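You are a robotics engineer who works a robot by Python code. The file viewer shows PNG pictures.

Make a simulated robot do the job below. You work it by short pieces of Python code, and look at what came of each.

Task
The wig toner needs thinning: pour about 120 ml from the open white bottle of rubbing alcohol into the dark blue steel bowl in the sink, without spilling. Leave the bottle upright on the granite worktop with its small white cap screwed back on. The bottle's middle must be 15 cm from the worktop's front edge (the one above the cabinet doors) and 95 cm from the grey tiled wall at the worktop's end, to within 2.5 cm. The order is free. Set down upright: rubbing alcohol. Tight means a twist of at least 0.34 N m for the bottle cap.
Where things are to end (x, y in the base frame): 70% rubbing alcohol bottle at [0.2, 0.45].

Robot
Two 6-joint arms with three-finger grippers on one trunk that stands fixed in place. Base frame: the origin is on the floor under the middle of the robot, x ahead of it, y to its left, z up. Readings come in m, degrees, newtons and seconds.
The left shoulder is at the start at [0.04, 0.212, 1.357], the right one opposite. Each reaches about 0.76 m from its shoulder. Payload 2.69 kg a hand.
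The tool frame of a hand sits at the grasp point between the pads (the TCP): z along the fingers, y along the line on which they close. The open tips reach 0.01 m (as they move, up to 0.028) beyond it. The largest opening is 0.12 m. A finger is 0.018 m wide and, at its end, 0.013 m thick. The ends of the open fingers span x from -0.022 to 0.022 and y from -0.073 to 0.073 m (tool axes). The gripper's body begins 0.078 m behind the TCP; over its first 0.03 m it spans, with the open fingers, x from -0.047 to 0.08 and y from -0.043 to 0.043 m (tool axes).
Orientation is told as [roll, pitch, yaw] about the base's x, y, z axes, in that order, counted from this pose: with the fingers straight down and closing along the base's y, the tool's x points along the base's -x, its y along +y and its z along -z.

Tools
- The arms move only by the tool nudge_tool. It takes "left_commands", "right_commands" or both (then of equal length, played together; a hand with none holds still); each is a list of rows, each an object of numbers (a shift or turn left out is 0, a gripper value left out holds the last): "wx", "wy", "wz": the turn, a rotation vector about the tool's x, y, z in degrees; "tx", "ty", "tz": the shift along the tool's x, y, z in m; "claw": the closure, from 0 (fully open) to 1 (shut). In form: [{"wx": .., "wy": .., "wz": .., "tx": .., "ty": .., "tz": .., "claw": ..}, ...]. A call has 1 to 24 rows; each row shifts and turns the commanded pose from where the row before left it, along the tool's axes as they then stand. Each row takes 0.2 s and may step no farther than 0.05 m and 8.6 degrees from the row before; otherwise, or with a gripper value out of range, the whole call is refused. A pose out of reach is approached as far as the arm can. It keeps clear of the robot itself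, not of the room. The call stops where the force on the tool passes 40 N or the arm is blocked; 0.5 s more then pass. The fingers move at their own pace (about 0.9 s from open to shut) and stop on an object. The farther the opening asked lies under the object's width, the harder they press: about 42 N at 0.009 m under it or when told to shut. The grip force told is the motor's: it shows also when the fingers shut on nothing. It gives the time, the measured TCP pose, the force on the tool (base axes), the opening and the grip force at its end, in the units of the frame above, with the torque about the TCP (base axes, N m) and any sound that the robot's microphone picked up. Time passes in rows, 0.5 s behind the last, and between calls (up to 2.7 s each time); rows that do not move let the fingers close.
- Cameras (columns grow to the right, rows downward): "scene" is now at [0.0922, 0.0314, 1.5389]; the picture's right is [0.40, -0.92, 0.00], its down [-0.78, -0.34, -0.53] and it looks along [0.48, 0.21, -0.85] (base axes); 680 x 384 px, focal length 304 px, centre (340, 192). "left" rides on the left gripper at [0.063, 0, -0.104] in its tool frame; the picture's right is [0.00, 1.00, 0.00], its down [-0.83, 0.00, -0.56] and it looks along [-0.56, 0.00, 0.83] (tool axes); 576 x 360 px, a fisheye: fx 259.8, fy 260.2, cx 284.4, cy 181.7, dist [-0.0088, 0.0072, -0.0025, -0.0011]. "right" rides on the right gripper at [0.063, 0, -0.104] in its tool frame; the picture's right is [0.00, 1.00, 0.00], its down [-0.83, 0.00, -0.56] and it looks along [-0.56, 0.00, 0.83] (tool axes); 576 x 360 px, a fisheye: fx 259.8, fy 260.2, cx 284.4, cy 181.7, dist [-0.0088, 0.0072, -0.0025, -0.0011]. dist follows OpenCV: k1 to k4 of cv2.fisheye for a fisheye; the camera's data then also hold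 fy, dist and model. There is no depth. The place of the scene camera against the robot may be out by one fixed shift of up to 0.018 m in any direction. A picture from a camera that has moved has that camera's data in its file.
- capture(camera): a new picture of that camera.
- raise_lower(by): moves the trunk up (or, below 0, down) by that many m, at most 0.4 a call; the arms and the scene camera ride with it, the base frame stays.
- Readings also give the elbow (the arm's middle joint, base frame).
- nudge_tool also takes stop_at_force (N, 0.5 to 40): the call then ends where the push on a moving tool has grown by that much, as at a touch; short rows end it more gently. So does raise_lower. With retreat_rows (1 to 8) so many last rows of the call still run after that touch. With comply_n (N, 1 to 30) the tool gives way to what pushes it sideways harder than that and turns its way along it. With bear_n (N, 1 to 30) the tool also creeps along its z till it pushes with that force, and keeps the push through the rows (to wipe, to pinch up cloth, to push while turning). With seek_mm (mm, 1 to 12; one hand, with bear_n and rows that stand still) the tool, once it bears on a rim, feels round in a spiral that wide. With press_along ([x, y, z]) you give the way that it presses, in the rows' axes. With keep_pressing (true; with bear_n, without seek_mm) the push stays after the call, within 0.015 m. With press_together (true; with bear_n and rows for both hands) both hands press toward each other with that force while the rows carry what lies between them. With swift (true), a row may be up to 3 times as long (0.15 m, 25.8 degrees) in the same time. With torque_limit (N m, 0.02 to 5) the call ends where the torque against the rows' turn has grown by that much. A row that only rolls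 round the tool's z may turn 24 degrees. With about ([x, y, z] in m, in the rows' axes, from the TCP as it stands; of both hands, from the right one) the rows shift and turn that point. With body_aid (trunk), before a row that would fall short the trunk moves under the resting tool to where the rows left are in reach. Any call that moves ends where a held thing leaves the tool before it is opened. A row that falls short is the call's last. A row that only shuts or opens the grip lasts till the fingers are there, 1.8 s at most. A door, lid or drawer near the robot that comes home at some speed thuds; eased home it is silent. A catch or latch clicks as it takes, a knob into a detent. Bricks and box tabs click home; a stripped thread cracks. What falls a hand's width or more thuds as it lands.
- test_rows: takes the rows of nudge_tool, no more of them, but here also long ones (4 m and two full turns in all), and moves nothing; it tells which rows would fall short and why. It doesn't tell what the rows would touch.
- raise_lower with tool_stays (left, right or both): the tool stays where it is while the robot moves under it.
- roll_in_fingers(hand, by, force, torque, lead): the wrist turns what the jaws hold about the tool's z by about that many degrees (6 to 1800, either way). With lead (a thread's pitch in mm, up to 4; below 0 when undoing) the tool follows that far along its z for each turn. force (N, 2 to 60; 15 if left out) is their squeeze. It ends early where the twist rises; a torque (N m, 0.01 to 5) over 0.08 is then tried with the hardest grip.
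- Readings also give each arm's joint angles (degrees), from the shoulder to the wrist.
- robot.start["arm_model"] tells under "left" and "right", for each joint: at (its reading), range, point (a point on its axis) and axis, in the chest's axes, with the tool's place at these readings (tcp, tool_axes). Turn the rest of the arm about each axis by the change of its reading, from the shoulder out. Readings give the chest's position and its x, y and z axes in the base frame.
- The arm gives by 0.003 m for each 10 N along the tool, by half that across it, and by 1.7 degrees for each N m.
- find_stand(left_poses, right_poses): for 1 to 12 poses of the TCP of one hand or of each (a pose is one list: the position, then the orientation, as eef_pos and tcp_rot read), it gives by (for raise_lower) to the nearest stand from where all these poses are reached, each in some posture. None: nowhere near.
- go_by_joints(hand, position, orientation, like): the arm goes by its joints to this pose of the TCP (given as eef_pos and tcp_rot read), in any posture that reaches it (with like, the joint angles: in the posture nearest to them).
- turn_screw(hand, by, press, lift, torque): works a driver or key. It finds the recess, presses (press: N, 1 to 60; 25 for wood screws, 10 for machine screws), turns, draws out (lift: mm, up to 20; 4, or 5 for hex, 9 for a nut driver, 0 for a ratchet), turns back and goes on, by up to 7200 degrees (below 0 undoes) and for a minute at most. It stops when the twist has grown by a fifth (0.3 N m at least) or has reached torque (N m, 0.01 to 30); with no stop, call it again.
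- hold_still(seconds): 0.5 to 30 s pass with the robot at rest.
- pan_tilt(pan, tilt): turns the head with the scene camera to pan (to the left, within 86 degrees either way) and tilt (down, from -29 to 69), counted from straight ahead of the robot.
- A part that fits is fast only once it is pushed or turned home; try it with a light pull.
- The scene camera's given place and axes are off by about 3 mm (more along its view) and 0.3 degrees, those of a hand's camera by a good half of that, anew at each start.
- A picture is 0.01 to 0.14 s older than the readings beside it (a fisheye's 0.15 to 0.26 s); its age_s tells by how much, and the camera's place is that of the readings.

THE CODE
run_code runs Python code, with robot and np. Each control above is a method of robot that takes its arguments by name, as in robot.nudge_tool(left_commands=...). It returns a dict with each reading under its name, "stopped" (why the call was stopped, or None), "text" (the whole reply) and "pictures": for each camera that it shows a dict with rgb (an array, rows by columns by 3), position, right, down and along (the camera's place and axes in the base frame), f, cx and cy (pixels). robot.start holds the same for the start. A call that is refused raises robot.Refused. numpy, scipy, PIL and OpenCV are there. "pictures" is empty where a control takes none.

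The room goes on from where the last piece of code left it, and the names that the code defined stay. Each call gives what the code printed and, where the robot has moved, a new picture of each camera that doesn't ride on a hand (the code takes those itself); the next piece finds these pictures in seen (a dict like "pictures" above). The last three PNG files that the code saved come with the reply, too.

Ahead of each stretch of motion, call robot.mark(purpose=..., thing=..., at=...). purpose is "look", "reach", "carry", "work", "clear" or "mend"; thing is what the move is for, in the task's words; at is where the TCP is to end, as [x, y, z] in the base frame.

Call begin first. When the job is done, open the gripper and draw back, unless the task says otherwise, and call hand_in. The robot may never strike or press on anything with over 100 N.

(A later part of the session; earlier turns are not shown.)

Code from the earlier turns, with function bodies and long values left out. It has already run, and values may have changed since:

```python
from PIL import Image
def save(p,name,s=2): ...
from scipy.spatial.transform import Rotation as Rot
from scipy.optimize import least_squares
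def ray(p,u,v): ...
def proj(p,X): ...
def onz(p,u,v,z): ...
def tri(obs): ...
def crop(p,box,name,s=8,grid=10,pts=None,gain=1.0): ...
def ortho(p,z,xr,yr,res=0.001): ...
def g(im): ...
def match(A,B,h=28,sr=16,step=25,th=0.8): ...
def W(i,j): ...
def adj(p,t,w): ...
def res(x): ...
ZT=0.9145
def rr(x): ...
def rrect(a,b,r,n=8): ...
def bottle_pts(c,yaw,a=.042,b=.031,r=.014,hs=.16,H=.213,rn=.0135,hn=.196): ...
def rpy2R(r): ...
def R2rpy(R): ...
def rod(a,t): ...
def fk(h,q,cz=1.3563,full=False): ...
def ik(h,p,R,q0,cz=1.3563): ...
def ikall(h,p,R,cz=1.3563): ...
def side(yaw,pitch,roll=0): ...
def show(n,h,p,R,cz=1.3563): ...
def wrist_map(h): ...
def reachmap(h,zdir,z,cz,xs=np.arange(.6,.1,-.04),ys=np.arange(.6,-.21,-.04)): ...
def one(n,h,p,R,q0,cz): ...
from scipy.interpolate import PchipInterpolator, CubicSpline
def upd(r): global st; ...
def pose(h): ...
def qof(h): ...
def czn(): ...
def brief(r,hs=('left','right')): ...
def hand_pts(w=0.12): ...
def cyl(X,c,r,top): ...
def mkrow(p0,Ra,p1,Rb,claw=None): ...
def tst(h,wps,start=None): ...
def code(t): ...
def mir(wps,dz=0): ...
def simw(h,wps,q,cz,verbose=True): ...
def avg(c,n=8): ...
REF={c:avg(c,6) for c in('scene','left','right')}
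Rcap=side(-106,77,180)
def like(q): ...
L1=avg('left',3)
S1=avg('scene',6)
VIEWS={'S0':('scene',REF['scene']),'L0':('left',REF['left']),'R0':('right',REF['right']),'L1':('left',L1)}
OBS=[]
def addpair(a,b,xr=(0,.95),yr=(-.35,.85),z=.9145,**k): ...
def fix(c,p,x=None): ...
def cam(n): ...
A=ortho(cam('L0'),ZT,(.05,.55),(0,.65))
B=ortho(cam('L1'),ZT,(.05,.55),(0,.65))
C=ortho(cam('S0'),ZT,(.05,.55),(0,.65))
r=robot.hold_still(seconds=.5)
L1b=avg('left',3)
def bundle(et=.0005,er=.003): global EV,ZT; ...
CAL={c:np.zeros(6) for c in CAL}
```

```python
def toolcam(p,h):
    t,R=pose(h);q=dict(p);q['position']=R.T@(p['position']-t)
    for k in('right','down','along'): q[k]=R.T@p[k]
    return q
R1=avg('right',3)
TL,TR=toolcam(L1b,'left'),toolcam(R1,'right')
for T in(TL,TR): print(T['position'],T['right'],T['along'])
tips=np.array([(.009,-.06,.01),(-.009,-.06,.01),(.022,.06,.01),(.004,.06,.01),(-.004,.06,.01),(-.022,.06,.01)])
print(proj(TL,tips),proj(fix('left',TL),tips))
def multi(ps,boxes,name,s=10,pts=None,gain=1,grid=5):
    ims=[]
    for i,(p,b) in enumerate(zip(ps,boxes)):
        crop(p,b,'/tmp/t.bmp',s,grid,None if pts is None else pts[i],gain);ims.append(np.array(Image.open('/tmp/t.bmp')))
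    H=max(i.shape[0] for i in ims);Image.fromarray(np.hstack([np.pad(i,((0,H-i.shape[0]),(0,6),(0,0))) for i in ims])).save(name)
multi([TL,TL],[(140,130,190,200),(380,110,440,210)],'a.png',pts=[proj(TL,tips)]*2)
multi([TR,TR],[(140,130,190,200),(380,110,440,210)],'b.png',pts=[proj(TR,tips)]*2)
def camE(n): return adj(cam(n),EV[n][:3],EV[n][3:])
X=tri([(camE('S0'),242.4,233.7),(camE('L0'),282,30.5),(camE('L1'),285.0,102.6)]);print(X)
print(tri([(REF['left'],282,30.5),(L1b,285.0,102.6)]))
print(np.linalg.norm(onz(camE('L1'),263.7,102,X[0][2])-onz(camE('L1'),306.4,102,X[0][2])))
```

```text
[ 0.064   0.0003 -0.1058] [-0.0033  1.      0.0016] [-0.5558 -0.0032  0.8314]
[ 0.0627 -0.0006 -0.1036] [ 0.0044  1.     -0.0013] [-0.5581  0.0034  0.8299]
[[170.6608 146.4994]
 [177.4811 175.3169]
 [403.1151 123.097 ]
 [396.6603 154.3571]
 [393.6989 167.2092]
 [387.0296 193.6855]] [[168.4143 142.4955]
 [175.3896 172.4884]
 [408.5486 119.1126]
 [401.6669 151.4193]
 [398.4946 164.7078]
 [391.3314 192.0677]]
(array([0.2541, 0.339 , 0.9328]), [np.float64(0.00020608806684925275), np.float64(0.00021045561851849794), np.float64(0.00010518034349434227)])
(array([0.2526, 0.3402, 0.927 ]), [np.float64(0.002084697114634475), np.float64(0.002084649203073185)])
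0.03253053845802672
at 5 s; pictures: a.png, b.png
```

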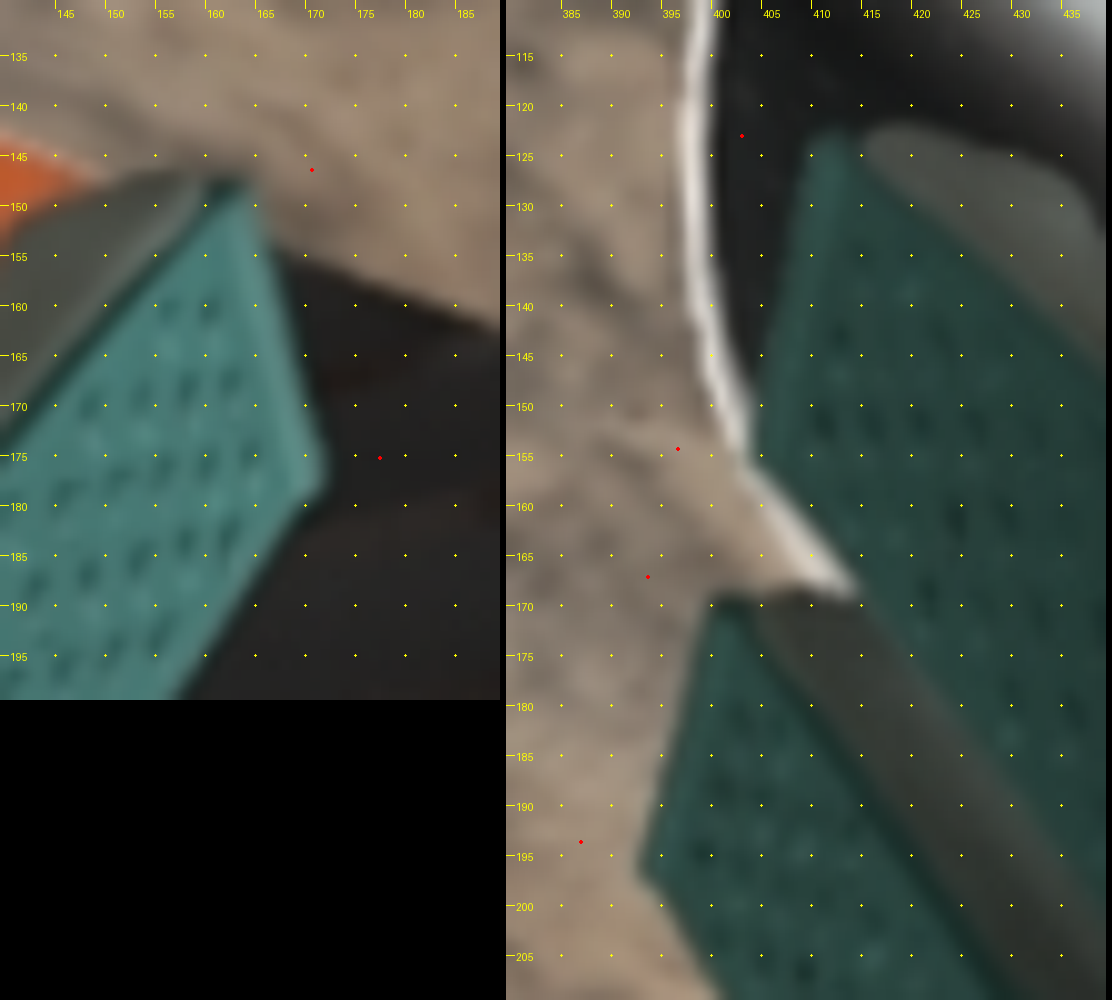

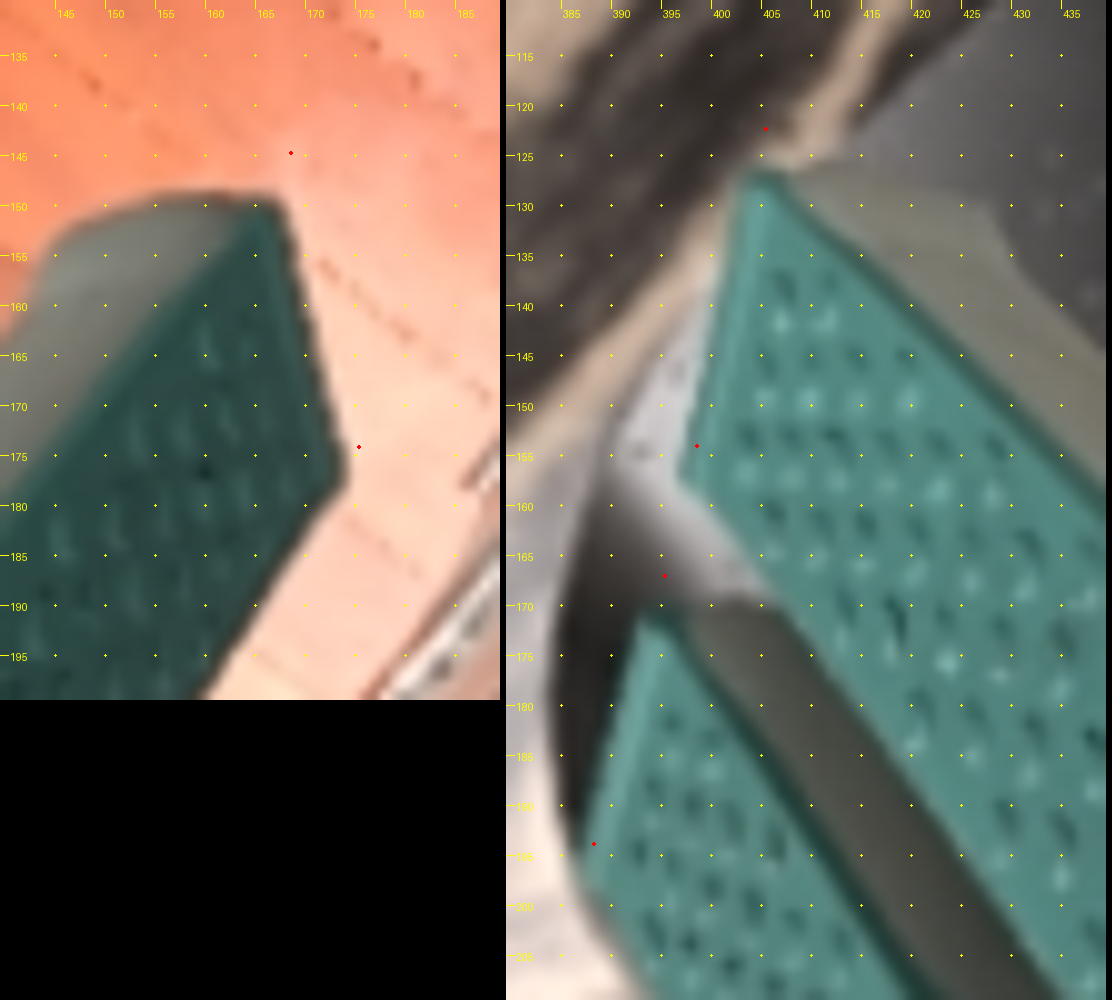

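```python
TIPOBS={'left':(TL,np.array([(164.5,147.5),(172.5,177.5),(409.7,122.5),(403,155.7),(399.5,168.8),(392.3,196.5)])),
'right':(TR,np.array([(167.7,149),(174.5,177.5),(402.8,126),(396.3,157.5),(393,170.3),(386.3,197)]))}
def bundle(et=.0005,er=.003):
    global ZT,EV
    names=list(VIEWS);grp={}
    for a,b,u,v in OBS:
        def loc(n,u):
            p=VIEWS[n][1];return np.linalg.solve(np.c_[p['right'],p['down'],p['along']],ray(p,*u))
        grp.setdefault((a,b),[]).append(np.r_[loc(a,u),loc(b,v)])
    grp={k:np.array(v) for k,v in grp.items()}
    def res(x):
        C=dict(zip(('scene','left','right'),x[1:19].reshape(3,6)));E=x[20:].reshape(-1,6)
        Q={n:adj(fix(*VIEWS[n],C[VIEWS[n][0]]),E[i,:3],E[i,3:]) for i,n in enumerate(names)}
        def hit(p,d):
            D=d@np.array([p['right'],p['down'],p['along']]);return p['position'][:2]+D[:,:2]*((x[0]-p['position'][2])/D[:,2:])
        r=np.concatenate([((hit(Q[a],d[:,:3])-hit(Q[b],d[:,3:]))/.0007).ravel() for (a,b),d in grp.items()])
        r=.6*np.sign(r)*np.sqrt(2*(np.sqrt(1+r*r)-1))
        tp=[(proj(fix(h,T,C[h]),tips+[0,0,x[19]])-o).ravel()/.7 for h,(T,o) in TIPOBS.items()]
        return np.concatenate([r,*tp,[x[19]/.002],x[1:4]/.01,x[4:7]/.005,x[7:10]/[.002,.002,.004],x[10:13]/.003,x[13:16]/[.002,.002,.004],x[16:19]/.003,E[:,:3].ravel()/et,E[:,3:].ravel()/er])
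    s=least_squares(res,np.r_[.9145,np.zeros(19+6*len(names))],x_scale=.001)
    sd=np.sqrt(np.diag(np.linalg.inv(s.jac.T@s.jac)))
    print('ZT %.4f +- %.4f'%(s.x[0],sd[0]),'med',np.median(np.abs(s.fun)),'tip dz',s.x[19],sd[19])
    for i,c in enumerate(('scene','left','right')): CAL[c]=s.x[1+6*i:7+6*i];print(c,CAL[c]*1000,sd[1+6*i:7+6*i]*1000)
    EV=dict(zip(names,s.x[20:].reshape(-1,6)));print(s.x[20:].reshape(-1,6)*1000)
    ZT=s.x[0]
bundle()
X=tri([(camE('S0'),242.4,233.7),(camE('L0'),282,30.5),(camE('L1'),285.0,102.6)]);print(X);capP=X[0]
print(np.linalg.norm(onz(camE('L1'),263.7,102,X[0][2])-onz(camE('L1'),306.4,102,X[0][2])))
for u,v in[(20,89),(130,135),(300,201),(415,242)]:
    p=onz(camE('L1'),u,v,ZT-.002);print(p,p[0]+p[1])
```

```text
ZT 0.9143 +- 0.0014 med 0.25028880977583784 tip dz -0.001786850029968177 0.0013574219635683537
scene [-4.4166  0.4812 10.0019 -2.8112  0.3292  1.4596] [0.8489 0.8888 1.5762 2.6628 2.66   2.6855]
left [-0.486  -0.3361  5.8404 -0.3218  1.9008 -0.7474] [0.311  0.7946 1.1383 1.8549 1.8265 1.5233]
right [ 1.08   -0.869  -2.5945 -0.2961 -0.4546  1.342 ] [0.3642 0.8009 1.1661 2.1718 2.0649 1.7023]
[[-0.011   0.0012  0.025  -0.2403  0.9993 -0.5083]
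 [ 0.2942 -0.4819 -0.0117 -3.5051 -0.22    2.9479]
 [-0.1632  0.2134  0.0043  1.14   -0.041  -0.6219]
 [-0.12    0.2674 -0.0175 -0.6812 -0.307  -0.2543]]
(array([0.2541, 0.3391, 0.9291]), [np.float64(0.00020955925046551544), np.float64(0.00017703238760282414), np.float64(8.491869466398618e-05)])
0.03278489162529991
[-0.0226  0.4712  0.9123] 0.4485322216157636
[0.0911 0.3491 0.9123] 0.44017890530962345
[0.2318 0.1993 0.9123] 0.4310930821963306
[0.3929 0.0313 0.9123] 0.4241777360726221
at 5 s; pictures: none, as the robot has not moved
```

```python
def path(h,wps,vmax=.035,wmax=7.,n=None,start=None,ease=True):
    """smooth poses through waypoints (p,R[,claw]); returns list of (p,R,claw)"""
    p0,Ra=start or pose(h);c0=CL[h]
    Ps=np.array([p0]+[w[0] for w in wps],float);Rs=[Ra]+[w[1] for w in wps];Cs=[c0]
    for w in wps: Cs.append(w[2] if len(w)>2 else Cs[-1])
    d=[max(np.linalg.norm(Ps[i+1]-Ps[i])/vmax,np.degrees(Rot.from_matrix(Rs[i].T@Rs[i+1]).magnitude())/wmax,1e-2) for i in range(len(wps))]
    s=np.r_[0,np.cumsum(d)]
    if len(wps)>1: fp=PchipInterpolator(s,Ps);fr0=PchipInterpolator(s,np.array([Rot.from_matrix(R@Ra.T).as_rotvec() for R in Rs]))
    else: fp=lambda t:Ps[0]+(Ps[1]-Ps[0])*t/s[-1];fr0=lambda t:Rot.from_matrix(Rs[1]@Ra.T).as_rotvec()*t/s[-1]
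    fr=lambda t:Rot.from_rotvec(fr0(t)).as_matrix()@Ra
    tt=np.linspace(0,s[-1],200);pp=[fp(t) for t in tt];rr_=[fr(t) for t in tt]
    L_=np.r_[0,np.cumsum([max(np.linalg.norm(pp[i+1]-pp[i])/vmax,np.degrees(Rot.from_matrix(rr_[i].T@rr_[i+1]).magnitude())/wmax,1e-9) for i in range(199)])]
    n=n or int(np.ceil(L_[-1]))+(2 if ease else 0)
    w=np.array([min(1,(i+1)/2.5,(n-i)/3.) if ease else 1 for i in range(n)]);u=np.cumsum(w)/w.sum()*L_[-1]
    return [(fp(t),fr(t),np.interp(t,s,Cs)) for t in np.interp(u,L_,tt)]
CL={'left':0.,'right':0.}
def rows_of(h,ps,start=None):
    p,R=start or pose(h);rows=[]
    for p1,R1_,c in ps: rows.append(mkrow(p,R,p1,R1_,c));p,R=p1,R1_
    return rows
def chk(h,ps,extra=None,show_=True):
    q=qof(h);em=0;dq=0
    for i,(p,R,c) in enumerate(ps):
        q1,e=ik(h,p,R,q,czn());em=max(em,e);dq=max(dq,np.abs(q1-q).max());q=q1
        if show_: print(i,p,np.round(q),'%.4f'%e if e>3e-4 else '',extra(p,R,c) if extra else '')
    rows=rows_of(h,ps if len(ps)<=24 else ps[(len(ps)-1)%2::2])
    t=robot.test_rows(**{h+'_commands':rows})['text'];print(h,len(ps),'rows; err %.4f dq %.0f'%(em,dq),np.round(q),t);return t.startswith('every')
def run(left=None,right=None,still=0,**kw):
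    D={h:rows_of(h,ps) for h,ps in(('left',left),('right',right)) if ps}
    n=max(len(v) for v in D.values())+still
    for h in D: D[h]+=[{'tx':0.}]*(n-len(D[h]))
    for i in range(0,n,24):
        r=robot.nudge_tool(**{h+'_commands':v[i:i+24] for h,v in D.items()},**kw);upd(r)
        if r['stopped']: break
    for h,ps in(('left',left),('right',right)):
        if ps: CL[h]=ps[-1][2];p,R=pose(h);print(h,'miss mm',(p-ps[-1][0])*1000,'deg',np.degrees(Rot.from_matrix(R@ps[-1][1].T).as_rotvec()))
    brief(r,tuple(D));return r
tgt=np.array([capP[0],capP[1],.9255])-.024*Rcap[:,2]
ps=path('left',[(tgt,Rcap,.55)],vmax=.02)
if chk('left',ps,lambda p,R,c:'drop %.3f'%cyl(hand_pts(.12*(1-c))@R.T+p,(.347,.421),.022,1.0)):
    r=run(left=ps,still=2)
    L2=avg('left',3);save(L2,'a.png')
```

```text
0 [0.2587 0.3546 1.014 ] [-11.  66. 117.  77. -89. -81.]  drop 0.048
1 [0.258  0.3524 1.0003] [-10.  63. 116.  74. -90. -83.]  drop 0.045
2 [0.2572 0.3497 0.9832] [-10.  58. 115.  70. -92. -85.]  drop 0.044
3 [0.2564 0.347  0.966 ] [-10.  54. 113.  66. -93. -87.]  drop 0.030
4 [0.2558 0.3452 0.9546] [-10.  52. 112.  64. -93. -88.]  drop 0.023
5 [0.2556 0.3443 0.9489] [-10.  50. 111.  62. -93. -89.]  drop 0.021
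left 6 rows; err 0.0000 dq 4 [-10.  50. 111.  62. -93. -89.] every row is in reach
left miss mm [ 0.2464 -1.0731 -0.1849] deg [ 0.4114 -0.0162  0.0778]
t 6.4 stopped None cz 1.3573
left eef_pos=[0.2558, 0.3432, 0.9487] tcp_rot=[-0.1, -12.6, -105.9] ft_force=[-0.6, -0.2, -0.1] mean force=[0.52, -0.24, -0.25] torque=[0.02, -0.02, 0.01] width=0.054 finger_force=0.1 joint angles=[-10.4, 50.0, 0.0, 111.5, 61.8, -93.5, -88.8]
  >> left joints allow a turn about the tool's z of: [80.0, -260.0]
at 6 s; pictures: scene, a.png
```

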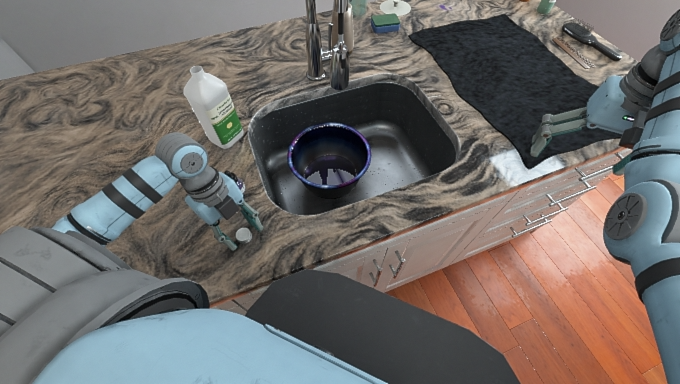

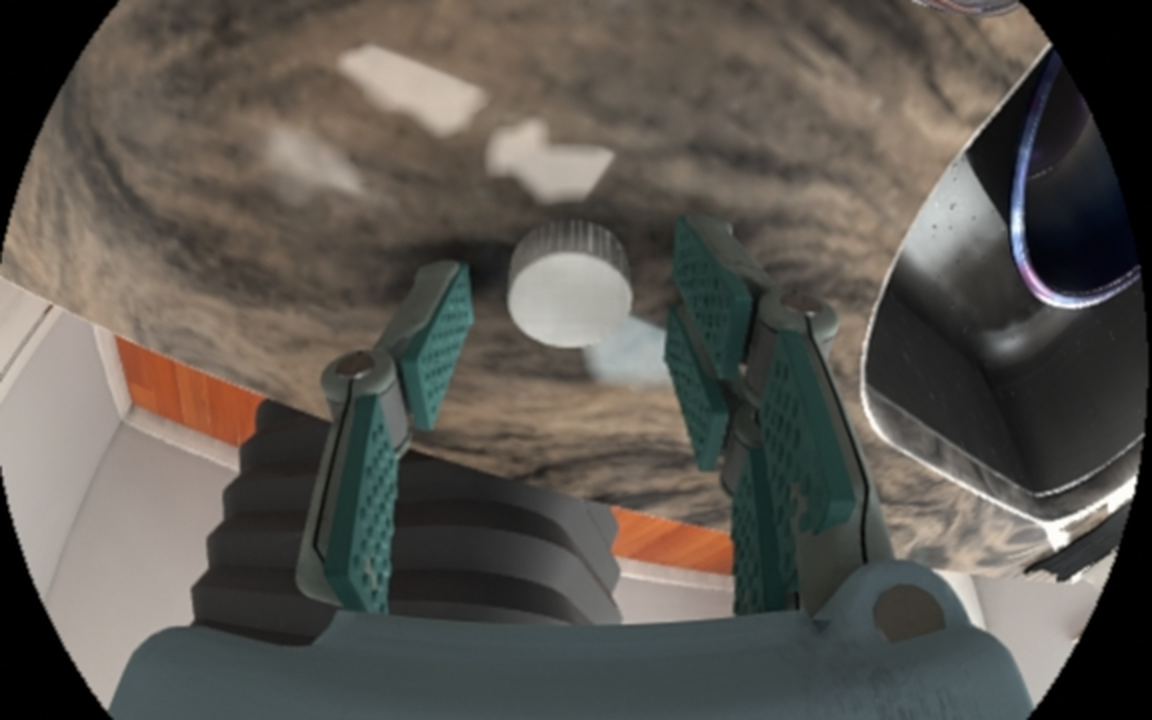

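```python
def grip(h,w,still=1):
    CL[h]=float(np.clip(1-w/.12,0,1));r=robot.nudge_tool(**{h+'_commands':[{'claw':CL[h]}]+[{'tx':0.}]*still});brief(r,(h,));return r
r=grip('left',.026)
L3=avg('left',3);crop(L3,(220,80,350,210),'a.png',7)
pickL=pose('left')
Rrel=side(-85,77,180)
capInL=pickL[1].T@(np.array([capP[0],capP[1],ZT])-pickL[0]);print(capInL)
relay=np.array([.53,-.022,ZT]);pRel=relay-Rrel@capInL;print(pRel)
ps=path('left',[([.275,.33,.98],side(-100,77,180)),([.40,.23,.985],side(-55,70,180)),([.50,.09,1.02],side(-65,74,180)),(pRel+[0,0,.097],Rrel)])
chk('left',ps,lambda p,R,c:'drop %.3f'%cyl(hand_pts(.12*(1-c))@R.T+p,(.347,.421),.022,1.0))
```

```text
t 7.4 stopped None cz 1.3572
left eef_pos=[0.2565, 0.3426, 0.9498] tcp_rot=[-0.1, -12.6, -105.9] ft_force=[-0.1, -0.1, 1.0] mean force=[-0.3, 0.0, -0.28] torque=[0.01, 0.0, 0.02] width=0.0319 finger_force=19.5 joint angles=[-10.4, 50.2, 0.0, 111.6, 62.0, -93.5, -88.6]
  >> left joints allow a turn about the tool's z of: [80.0, -260.0]
[ 0.0038 -0.0013  0.0355]
[ 0.5309 -0.0176  0.9498]
0 [0.2621 0.3389 0.9615] [ -9.  50. 113.  63. -95. -85.]  drop 0.024
1 [0.2756 0.3296 0.9801] [ -5.  49. 115.  64. -99. -79.]  drop 0.038
2 [0.2927 0.3174 0.9815] [  -1.   45.  114.   61. -102.  -73.]  drop 0.037
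3 [0.3072 0.3071 0.9822] [   1.   42.  113.   59. -102.  -67.]  drop 0.036
4 [0.321  0.2971 0.9826] [   3.   39.  112.   56. -103.  -61.]  drop 0.035
5 [0.3351 0.2867 0.9829] [   5.   36.  112.   54. -103.  -55.]  drop 0.035
6 [0.3504 0.2747 0.9831] [   7.   32.  111.   50. -103.  -50.]  drop 0.038
7 [0.3692 0.259  0.9835] [   9.   27.  110.   45. -104.  -45.]  drop 0.047
8 [0.3937 0.2364 0.9846] [  13.   20.  107.   38. -105.  -42.]  drop 0.068
9 [0.4168 0.2121 0.9874] [  18.   13.  103.   31. -108.  -45.]  drop 0.095
10 [0.4384 0.1869 0.9931] [  23.    7.   98.   24. -109.  -48.]  drop 0.127
11 [0.4585 0.1609 1.0002] [  28.    1.   92.   18. -110.  -51.]  drop 0.161
12 [0.4769 0.1338 1.008 ] [  33.   -3.   86.   13. -109.  -54.]  drop 0.196
13 [0.493  0.1053 1.016 ] [  38.   -8.   79.    8. -108.  -56.]  drop 0.232
14 [0.5059 0.0752 1.0237] [  42.  -12.   71.    5. -106.  -58.]  drop 0.267
15 [0.5166 0.0442 1.0314] [  48.  -15.   61.    3. -103.  -60.]  drop 0.300
16 [0.5251 0.0127 1.0392] [ 55. -18.  49.   2. -99. -63.]  drop 0.333
17 [ 0.5293 -0.0076  1.0443] [ 60. -20.  38.   2. -94. -66.]  drop 0.355
18 [ 0.5309 -0.0176  1.0468] [ 64. -21.  31.   3. -91. -67.]  drop 0.365
left 19 rows; err 0.0000 dq 12 [ 64. -21.  31.   3. -91. -67.] every row is in reach
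at 7 s; pictures: scene, a.png
```

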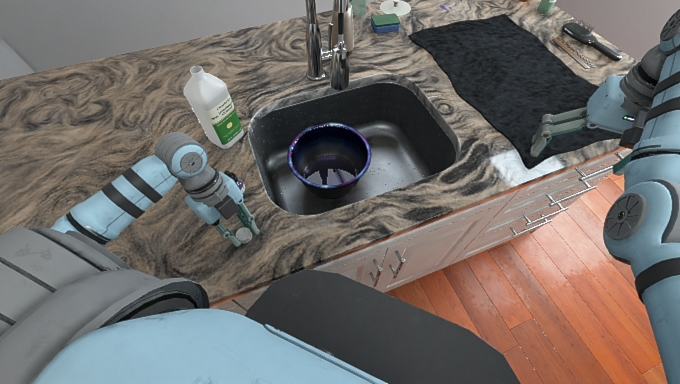

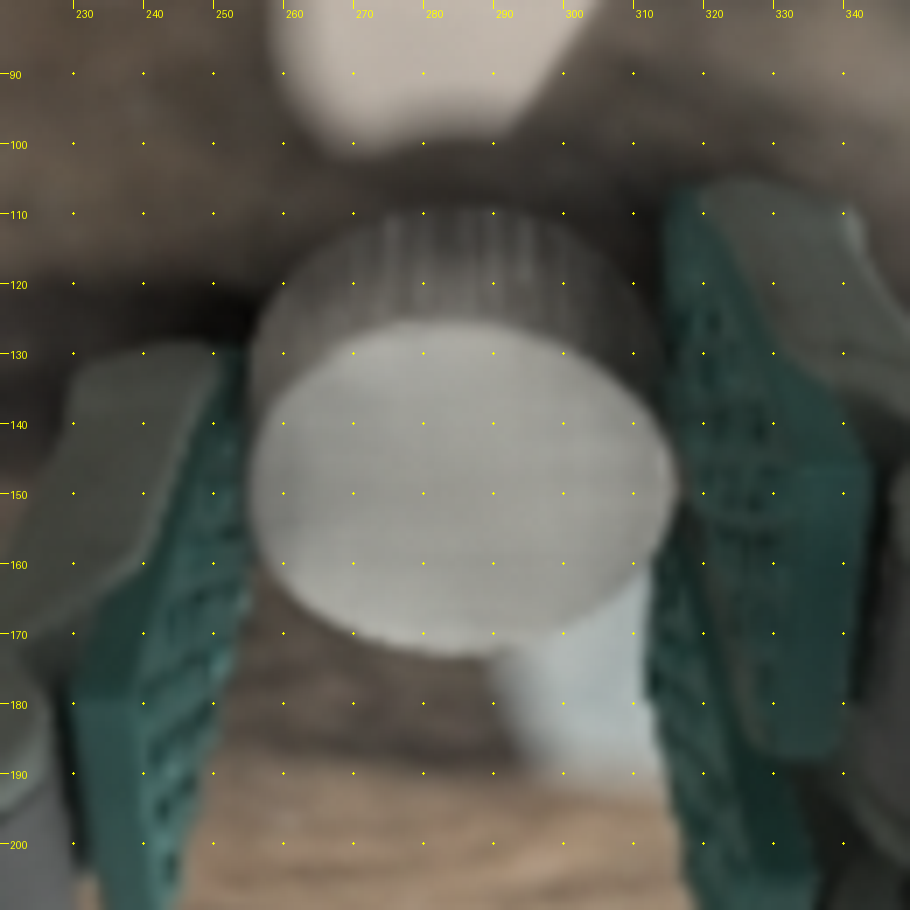

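```python
Rrel=side(-78,77.4,180);capInL[1]=0;pRel=relay-Rrel@capInL
ps=path('left',[([.273,.327,.98],side(-101,76,180)),([.40,.21,.985],side(-70,70,180)),([.495,.08,1.02],side(-72,73,180)),(pRel+[0,0,.097],Rrel)])
print(min(cyl(hand_pts(.032)@R.T+p,(.347,.421),.022,1.0) for p,R,c in ps))
if chk('left',ps,show_=False):
    robot.mark(purpose='carry',thing='small white cap',at=pRel.tolist())
    r=run(left=ps)
    if not r['stopped'] and r['left_width']>.029:
        r=robot.raise_lower(by=-.087);brief(r)
    L4=avg('left',3);save(L4,'a.png')
```

```text
0.023903807789040707
left 17 rows; err 0.0000 dq 11 [ 61. -21.  37.   1. -93. -60.] every row is in reach
left miss mm [-3.1581 10.439  -1.6023] deg [-0.3907 -0.0859  0.8   ]
t 11.3 stopped None cz 1.3572
left eef_pos=[0.526, -0.0076, 1.0452] tcp_rot=[0.0, -13.0, -77.2] ft_force=[-0.1, -1.0, 0.1] torque=[-0.02, -0.02, 0.03] width=0.0319 finger_force=19.9 joint angles=[57.6, -20.8, 0.0, 43.8, 0.2, -96.5, -60.1]
  >> left hand out of reach, approached as far as the arm can: row 17 (row 17: the arm would meet the robot's body; short by 0.007 m and 1.0 degrees)
  >> left joints allow a turn about the tool's z of: [110.0, -230.0]
t 12.8 stopped None cz 1.2692
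left eef_pos=[0.5282, -0.0086, 0.9582] tcp_rot=[0.0, -12.9, -77.3] ft_force=[-0.5, -0.7, 0.9] torque=[-0.02, -0.01, 0.0] width=0.0311 finger_force=17.9 joint angles=[57.9, -20.8, 0.0, 43.7, 0.3, -96.7, -60.0]
right eef_pos=[0.552, -0.212, 1.0502] tcp_rot=[-0.1, 0.2, 0.0] ft_force=[0.4, -0.3, 0.3] torque=[0.0, -0.01, 0.02] width=0.1199 finger_force=0.0 joint angles=[69.8, 0.0, 0.0, 45.5, 0.0, -115.3, 0.0]
at 13 s; pictures: scene, a.png
```

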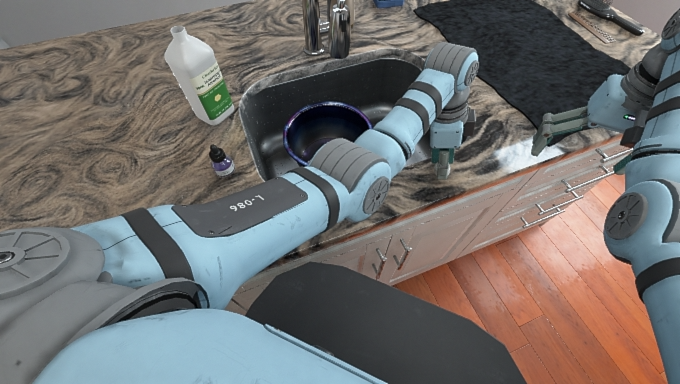

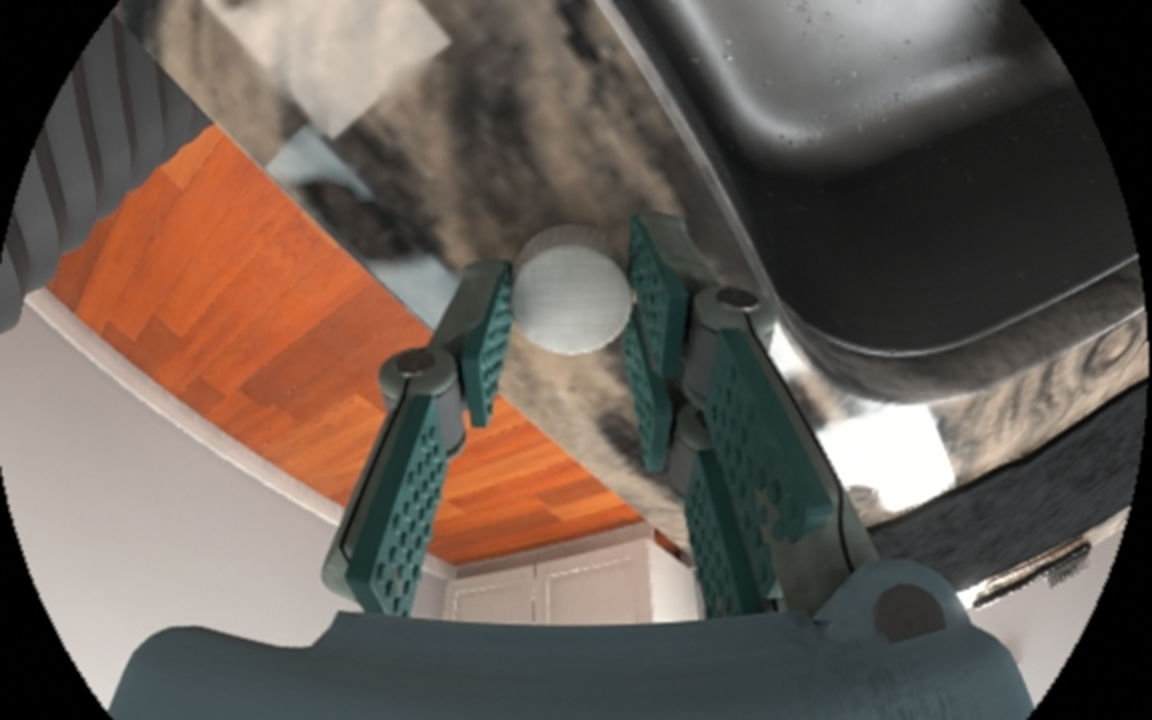

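```python
crop(L4,(220,80,350,210),'a.png',7,gain=1.5)
TLc=fix('left',TL);TRc=fix('right',TR)
ys=[-.005,-.012,-.02,-.028]
for x in(.535,.53,.525):
    print(x,''.join(code(tst('left',[([x,y,.953],Rrel)])) for y in ys),'|',''.join(code(tst('left',[([x,y,.953],side(-78,75,180))])) for y in ys))
```

```text
0.535   ok   ok   ok b 19  |   ok   ok   ok   ok 
0.53   ok   ok b 12 b 20  |   ok   ok b  5 b 19 
0.525 b  4 b  7 b 13 b 20  |   ok b  6 b 13 b 20
at 13 s; pictures: scene, a.png
```

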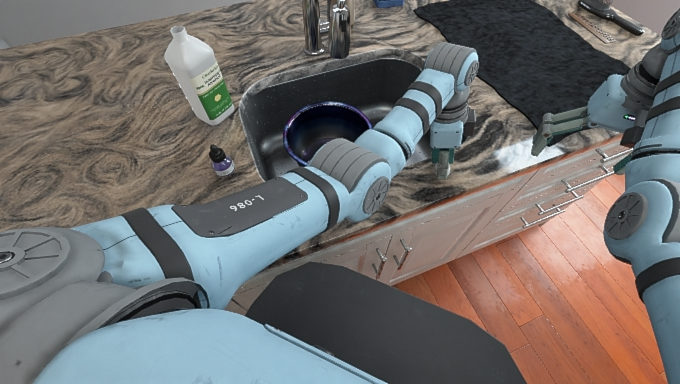

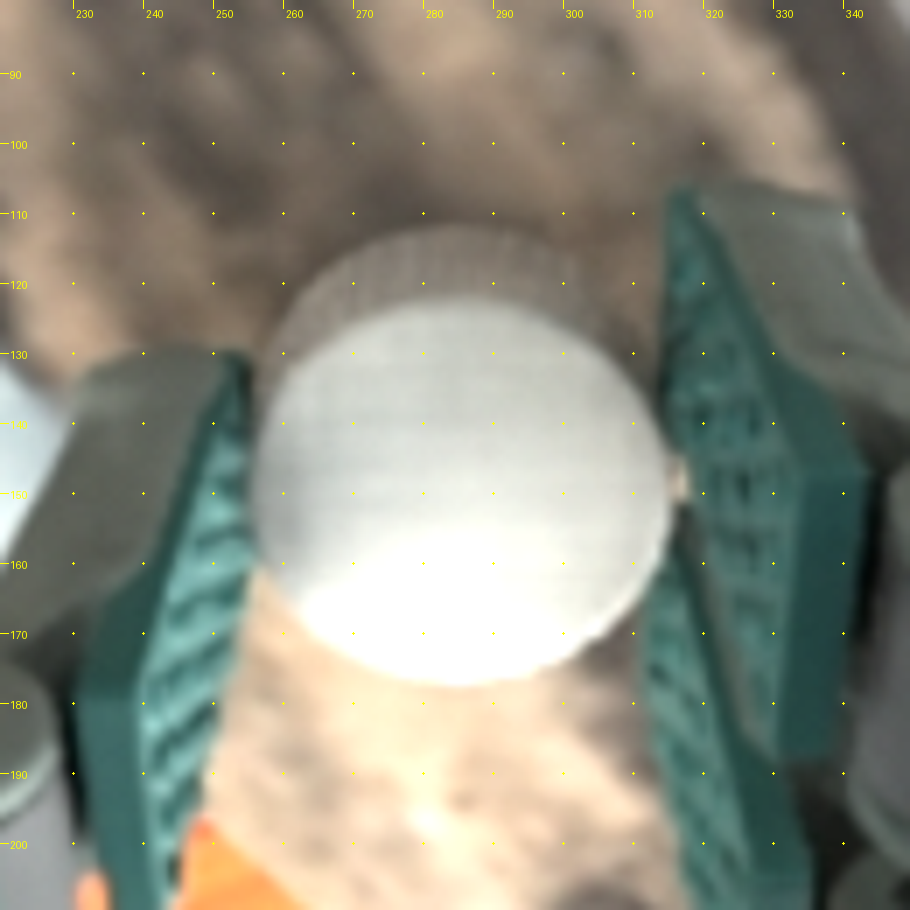

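```python
Rrel=side(-85,76,180)
for x in(.533,.529,.525): print(x,''.join(code(tst('left',[([x,y,.952],Rrel)])) for y in(-.01,-.015,-.02,-.025)))
ps=path('left',[([.529,-.015,.9555],Rrel),([.529,-.015,.9525],Rrel)],vmax=.003,wmax=3,n=5,ease=False)
if chk('left',ps):
    r=run(left=ps,stop_at_force=3.)
    L5=avg('left',3);crop(L5,(220,80,350,210),'a.png',7,gain=1.3)
```

```text
0.533   ok   ok   ok   ok 
0.529   ok   ok   ok   ok 
0.525   ok   ok   ok b 15 
0 [ 0.5284 -0.0105  0.9581] [ 59. -21.  40.   1. -95. -62.]  
1 [ 0.5287 -0.0124  0.9577] [ 60. -20.  38.   2. -94. -64.]  
2 [ 0.5289 -0.0142  0.9568] [ 61. -20.  36.   3. -93. -66.]  
3 [ 0.529  -0.015   0.9548] [ 62. -20.  35.   4. -92. -67.]  
4 [ 0.529  -0.015   0.9525] [ 62. -20.  34.   4. -92. -67.]  
left 5 rows; err 0.0000 dq 3 [ 62. -20.  34.   4. -92. -67.] every row is in reach
left miss mm [-2.6 -0.4  0.3] deg [-0.091  -0.1055  0.2243]
t 14.3 stopped None cz 1.2694
left eef_pos=[0.5264, -0.0154, 0.9528] tcp_rot=[0.1, -14.1, -84.8] ft_force=[0.9, 0.2, 2.0] torque=[0.02, 0.0, -0.01] width=0.0311 finger_force=17.9 joint angles=[60.3, -20.2, 0.0, 37.3, 3.2, -93.5, -67.2]
  >> left joints allow a turn about the tool's z of: [100.0, -240.0]
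at 14 s; pictures: scene, a.png
```

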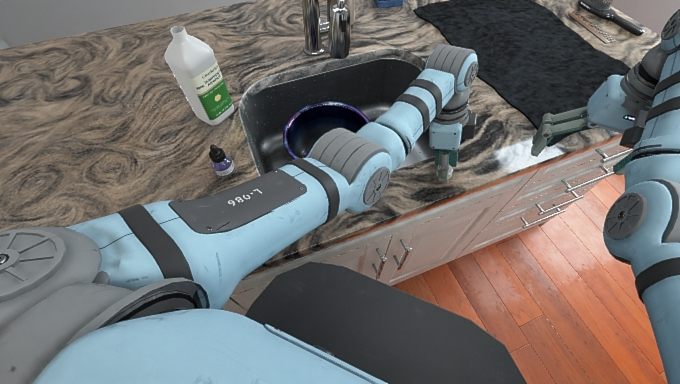

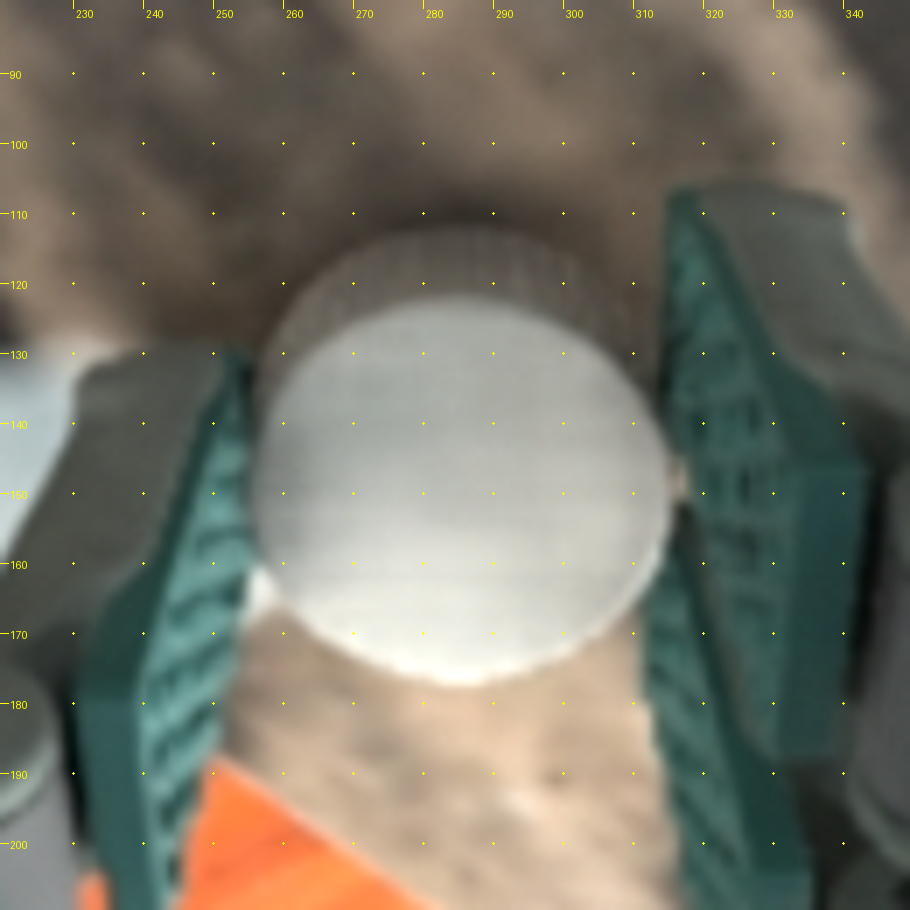

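```python
robot.mark(purpose='clear',thing='small white cap',at=[.526,-.015,.953])
r=grip('left',.056,still=2)
L6=avg('left',3);crop(L6,(200,80,370,210),'c.png',5,gain=1.3)
S2=avg('scene',6)
VIEWS['S1']=('scene',S1);VIEWS['S2']=('scene',S2)
def sup(a,b,n,k=40):
    t=np.linspace(0,2*np.pi,k,endpoint=False);c,s=np.cos(t),np.sin(t);r=(np.abs(c/a)**n+np.abs(s/b)**n)**(-1/n);return np.c_[r*c,r*s]
def bpts(x):
    cx,cy,yaw,a,b,n,hs,H,rn,rb=x
    out=[np.c_[sup(a-dr,b-dr,n),np.full(40,z)] for dr,z in[(rb,0),(.3*rb,.3*rb),(0,rb),(0,hs),(.004,hs+.012)]]
    R=Rot.from_euler('z',yaw,degrees=True).as_matrix()
    return np.vstack(out)@R.T+[cx,cy,ZT]
from scipy.spatial import ConvexHull
sil={'S1':[(182.5,91),(184,95),(190,105),(196,116),(202,127),(208,138.5),(214,143.7),(222,148.3),(226,148.4),(232,144.8),(238,139.5),(243.3,133.5),(240,124),(236,113.5),(231,99),(227,89),(224,82.5)],
'L0':[(378,135.3),(372,137.5),(368,147),(363.5,161),(364,167),(370,181),(376,194),(382,207.5),(386,216),(392,220),(388,137.3),(397,139.5),(403,143.5)]}
cS1=adj(cam('S1'),EV['S0'][:3],EV['S0'][3:]);cL0=camE('L0')
def rs(x):
    r=[]
    for n,c in(('S1',cS1),('L0',cL0)):
        eq=ConvexHull(proj(c,bpts(x))).equations
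        r+=list((np.array(sil[n])@eq[:,:2].T+eq[:,2]).max(1)-.3)
    r+=list(3*(proj(cS1,[x[0],x[1],ZT+x[7]])-[195.8,69.2]))
    r+=[(x[5]-4.5)/2,(x[8]-.0135)/.01,(x[9]-.006)/.003]
    return np.array(r)
s=least_squares(rs,[.489,.547,-14,.043,.033,4.5,.16,.213,.0135,.006],x_scale=[.001,.001,1,.001,.001,.3,.001,.001,.001,.001]);BX=s.x
print(BX,np.sqrt(np.diag(np.linalg.inv(s.jac.T@s.jac)))*.4,np.round(s.fun,1))
mouth=np.c_[sup(.0135,.0135,2,16),np.full(16,BX[7])]+[BX[0],BX[1],ZT]
allp=np.vstack([bpts(BX),mouth]);cS2=adj(cam('S2'),EV['S0'][:3],EV['S0'][3:])
multi([S1,S2],[(175,55,255,155),(155,18,245,135)],'a.png',8,[proj(cS1,allp),proj(cS2,allp)],grid=10)
```

```text
t 15.5 stopped None cz 1.2693
left eef_pos=[0.5271, -0.0135, 0.9521] tcp_rot=[0.2, -14.2, -84.8] ft_force=[0.6, -0.2, 0.0] mean force=[-0.04, 0.14, 0.54] torque=[0.01, 0.01, -0.01] width=0.0563 finger_force=0.0 joint angles=[59.9, -20.1, 0.0, 37.8, 3.1, -93.6, -67.3]
  >> left joints allow a turn about the tool's z of: [100.0, -240.0]
[  0.4894   0.5476 -10.0645   0.0392   0.0373   5.5035   0.1656   0.2137   0.0135   0.0063] [0.0007 0.0009 1.1342 0.0005 0.001  0.586  0.0017 0.0008 0.004  0.0011] [ 0.1  0.3 -0.2 -0.2 -0.2  0.1  0.4  0.4 -0.2 -0.4 -0.3 -0.2 -0.8 -0.7 -0.1 -0.2 -0.5  0.2  0.3 -0.2 -0.4 -0.4  0.1  0.2  0.5  0.6 -0.2 -0.   0.1
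  0.7 -0.6  0.3  0.5  0.   0.1]
at 16 s; pictures: scene, c.png, a.png
```

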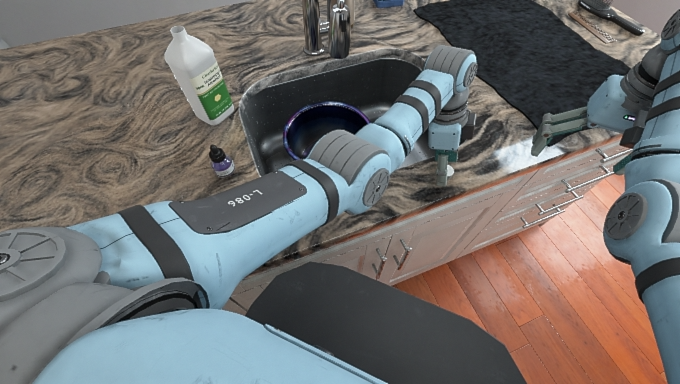

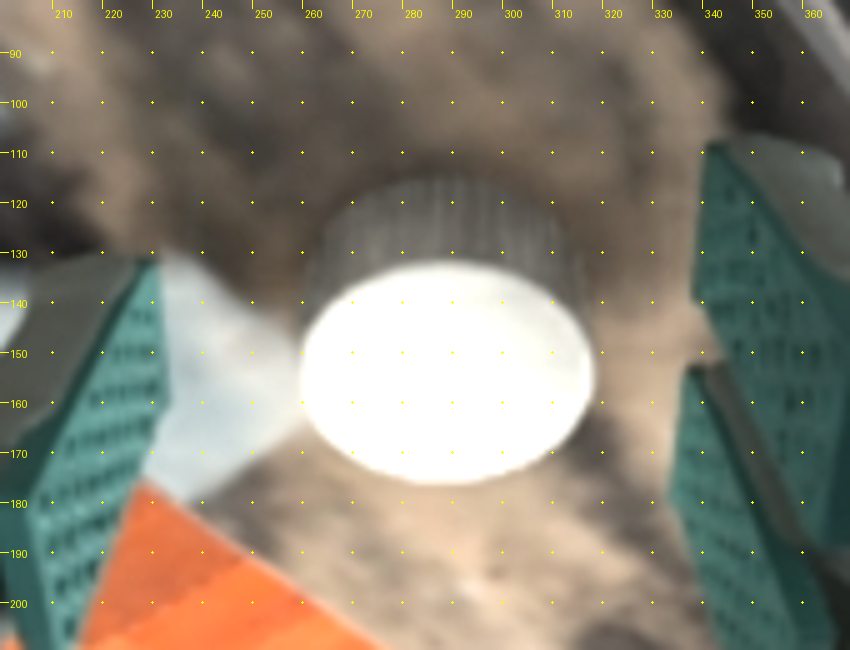

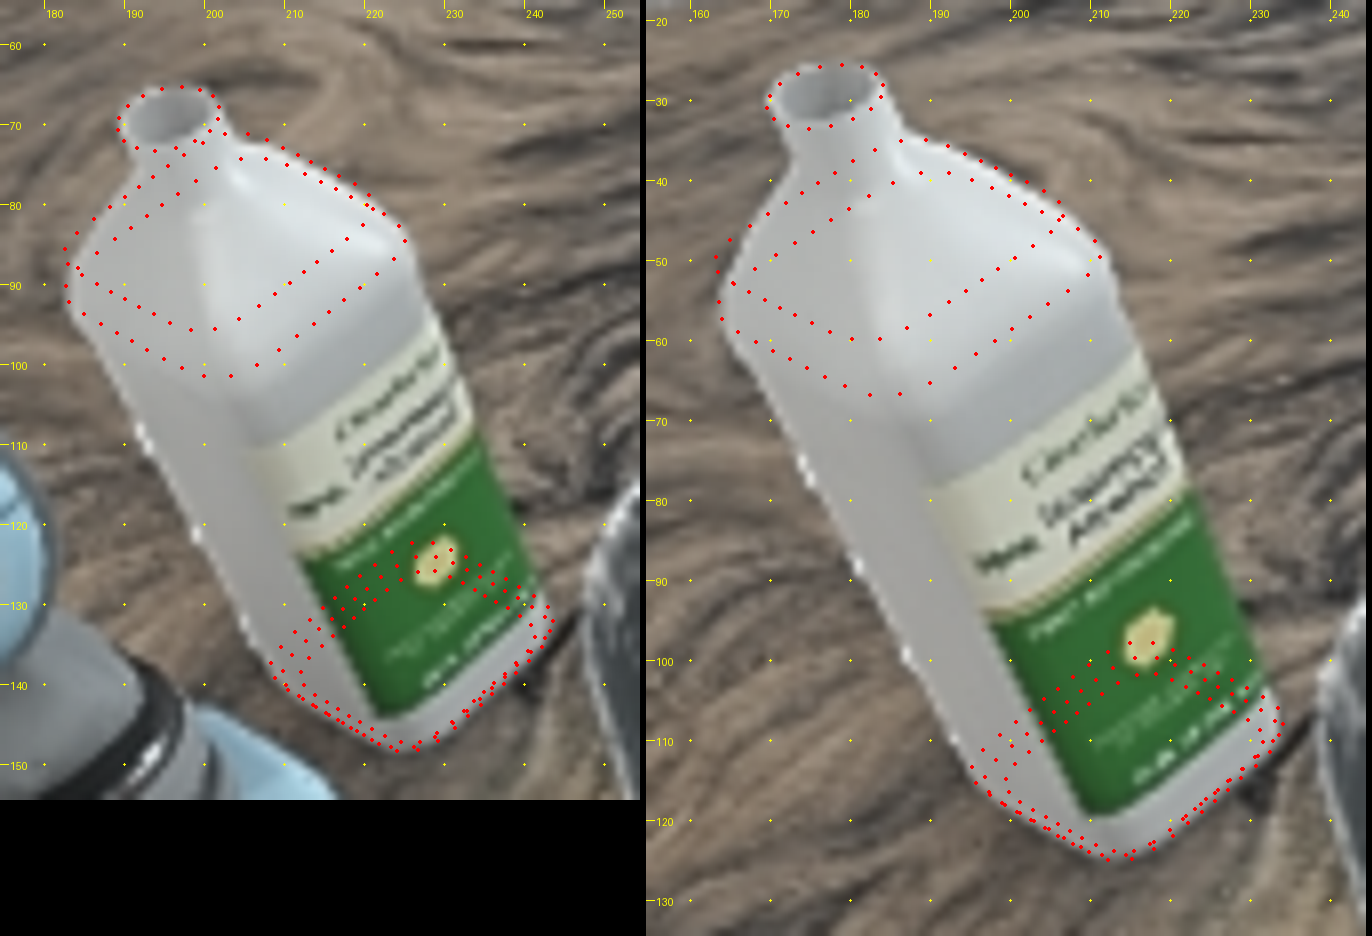

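```python
def onpl(p,u,v,k,val):
    d=ray(p,u,v);return p['position']+d*(val-p['position'][k])/d[k]
cap2=onz(fix('left',L6),288.7,154.8,ZT+.0148);print('cap',cap2)
print('open pad base',onpl(TLc,110,205,1,-.06),onpl(TLc,132,239,1,-.06),onpl(TLc,472,176,1,.06))
for u,v in[(231.5,132),(233.7,160)]: print('tip56',onpl(TLc,u,v,1,-.028),onpl(TLc,u,v,0,.009 if v<140 else -.009))
for u,v,x in[(340,107.5,.022),(337.5,139,.004),(336,152.5,-.004),(333,179,-.022)]: print('tip56',onpl(TLc,u,v,0,x))
for u,v,x in[(315,106,.022),(255,130,.009)]: print('tip31',onpl(TLc,u,v,0,x))
multi([L1b,L2],[(65,135,185,335),(140,120,250,320)],'a.png',5,gain=1.6,grid=10)
multi([L1b,L2],[(385,110,520,310),(325,100,455,320)],'b.png',5,gain=1.8,grid=10)
```

```text
cap [ 0.531  -0.0241  0.9291]
open pad base [ 0.013  -0.06   -0.0432] [-0.0063 -0.06   -0.0403] [ 0.0246  0.06   -0.0431]
tip56 [ 0.0091 -0.028   0.0237] [ 0.009  -0.028   0.0238]
tip56 [-0.0067 -0.028   0.0219] [-0.009  -0.0289  0.026 ]
tip56 [0.022  0.028  0.0254]
tip56 [0.004  0.0283 0.0258]
tip56 [-0.004   0.0282  0.0253]
tip56 [-0.022   0.0284  0.0262]
tip31 [0.022  0.0153 0.0266]
tip31 [ 0.009  -0.0158  0.0259]
at 16 s; pictures: a.png, b.png
```

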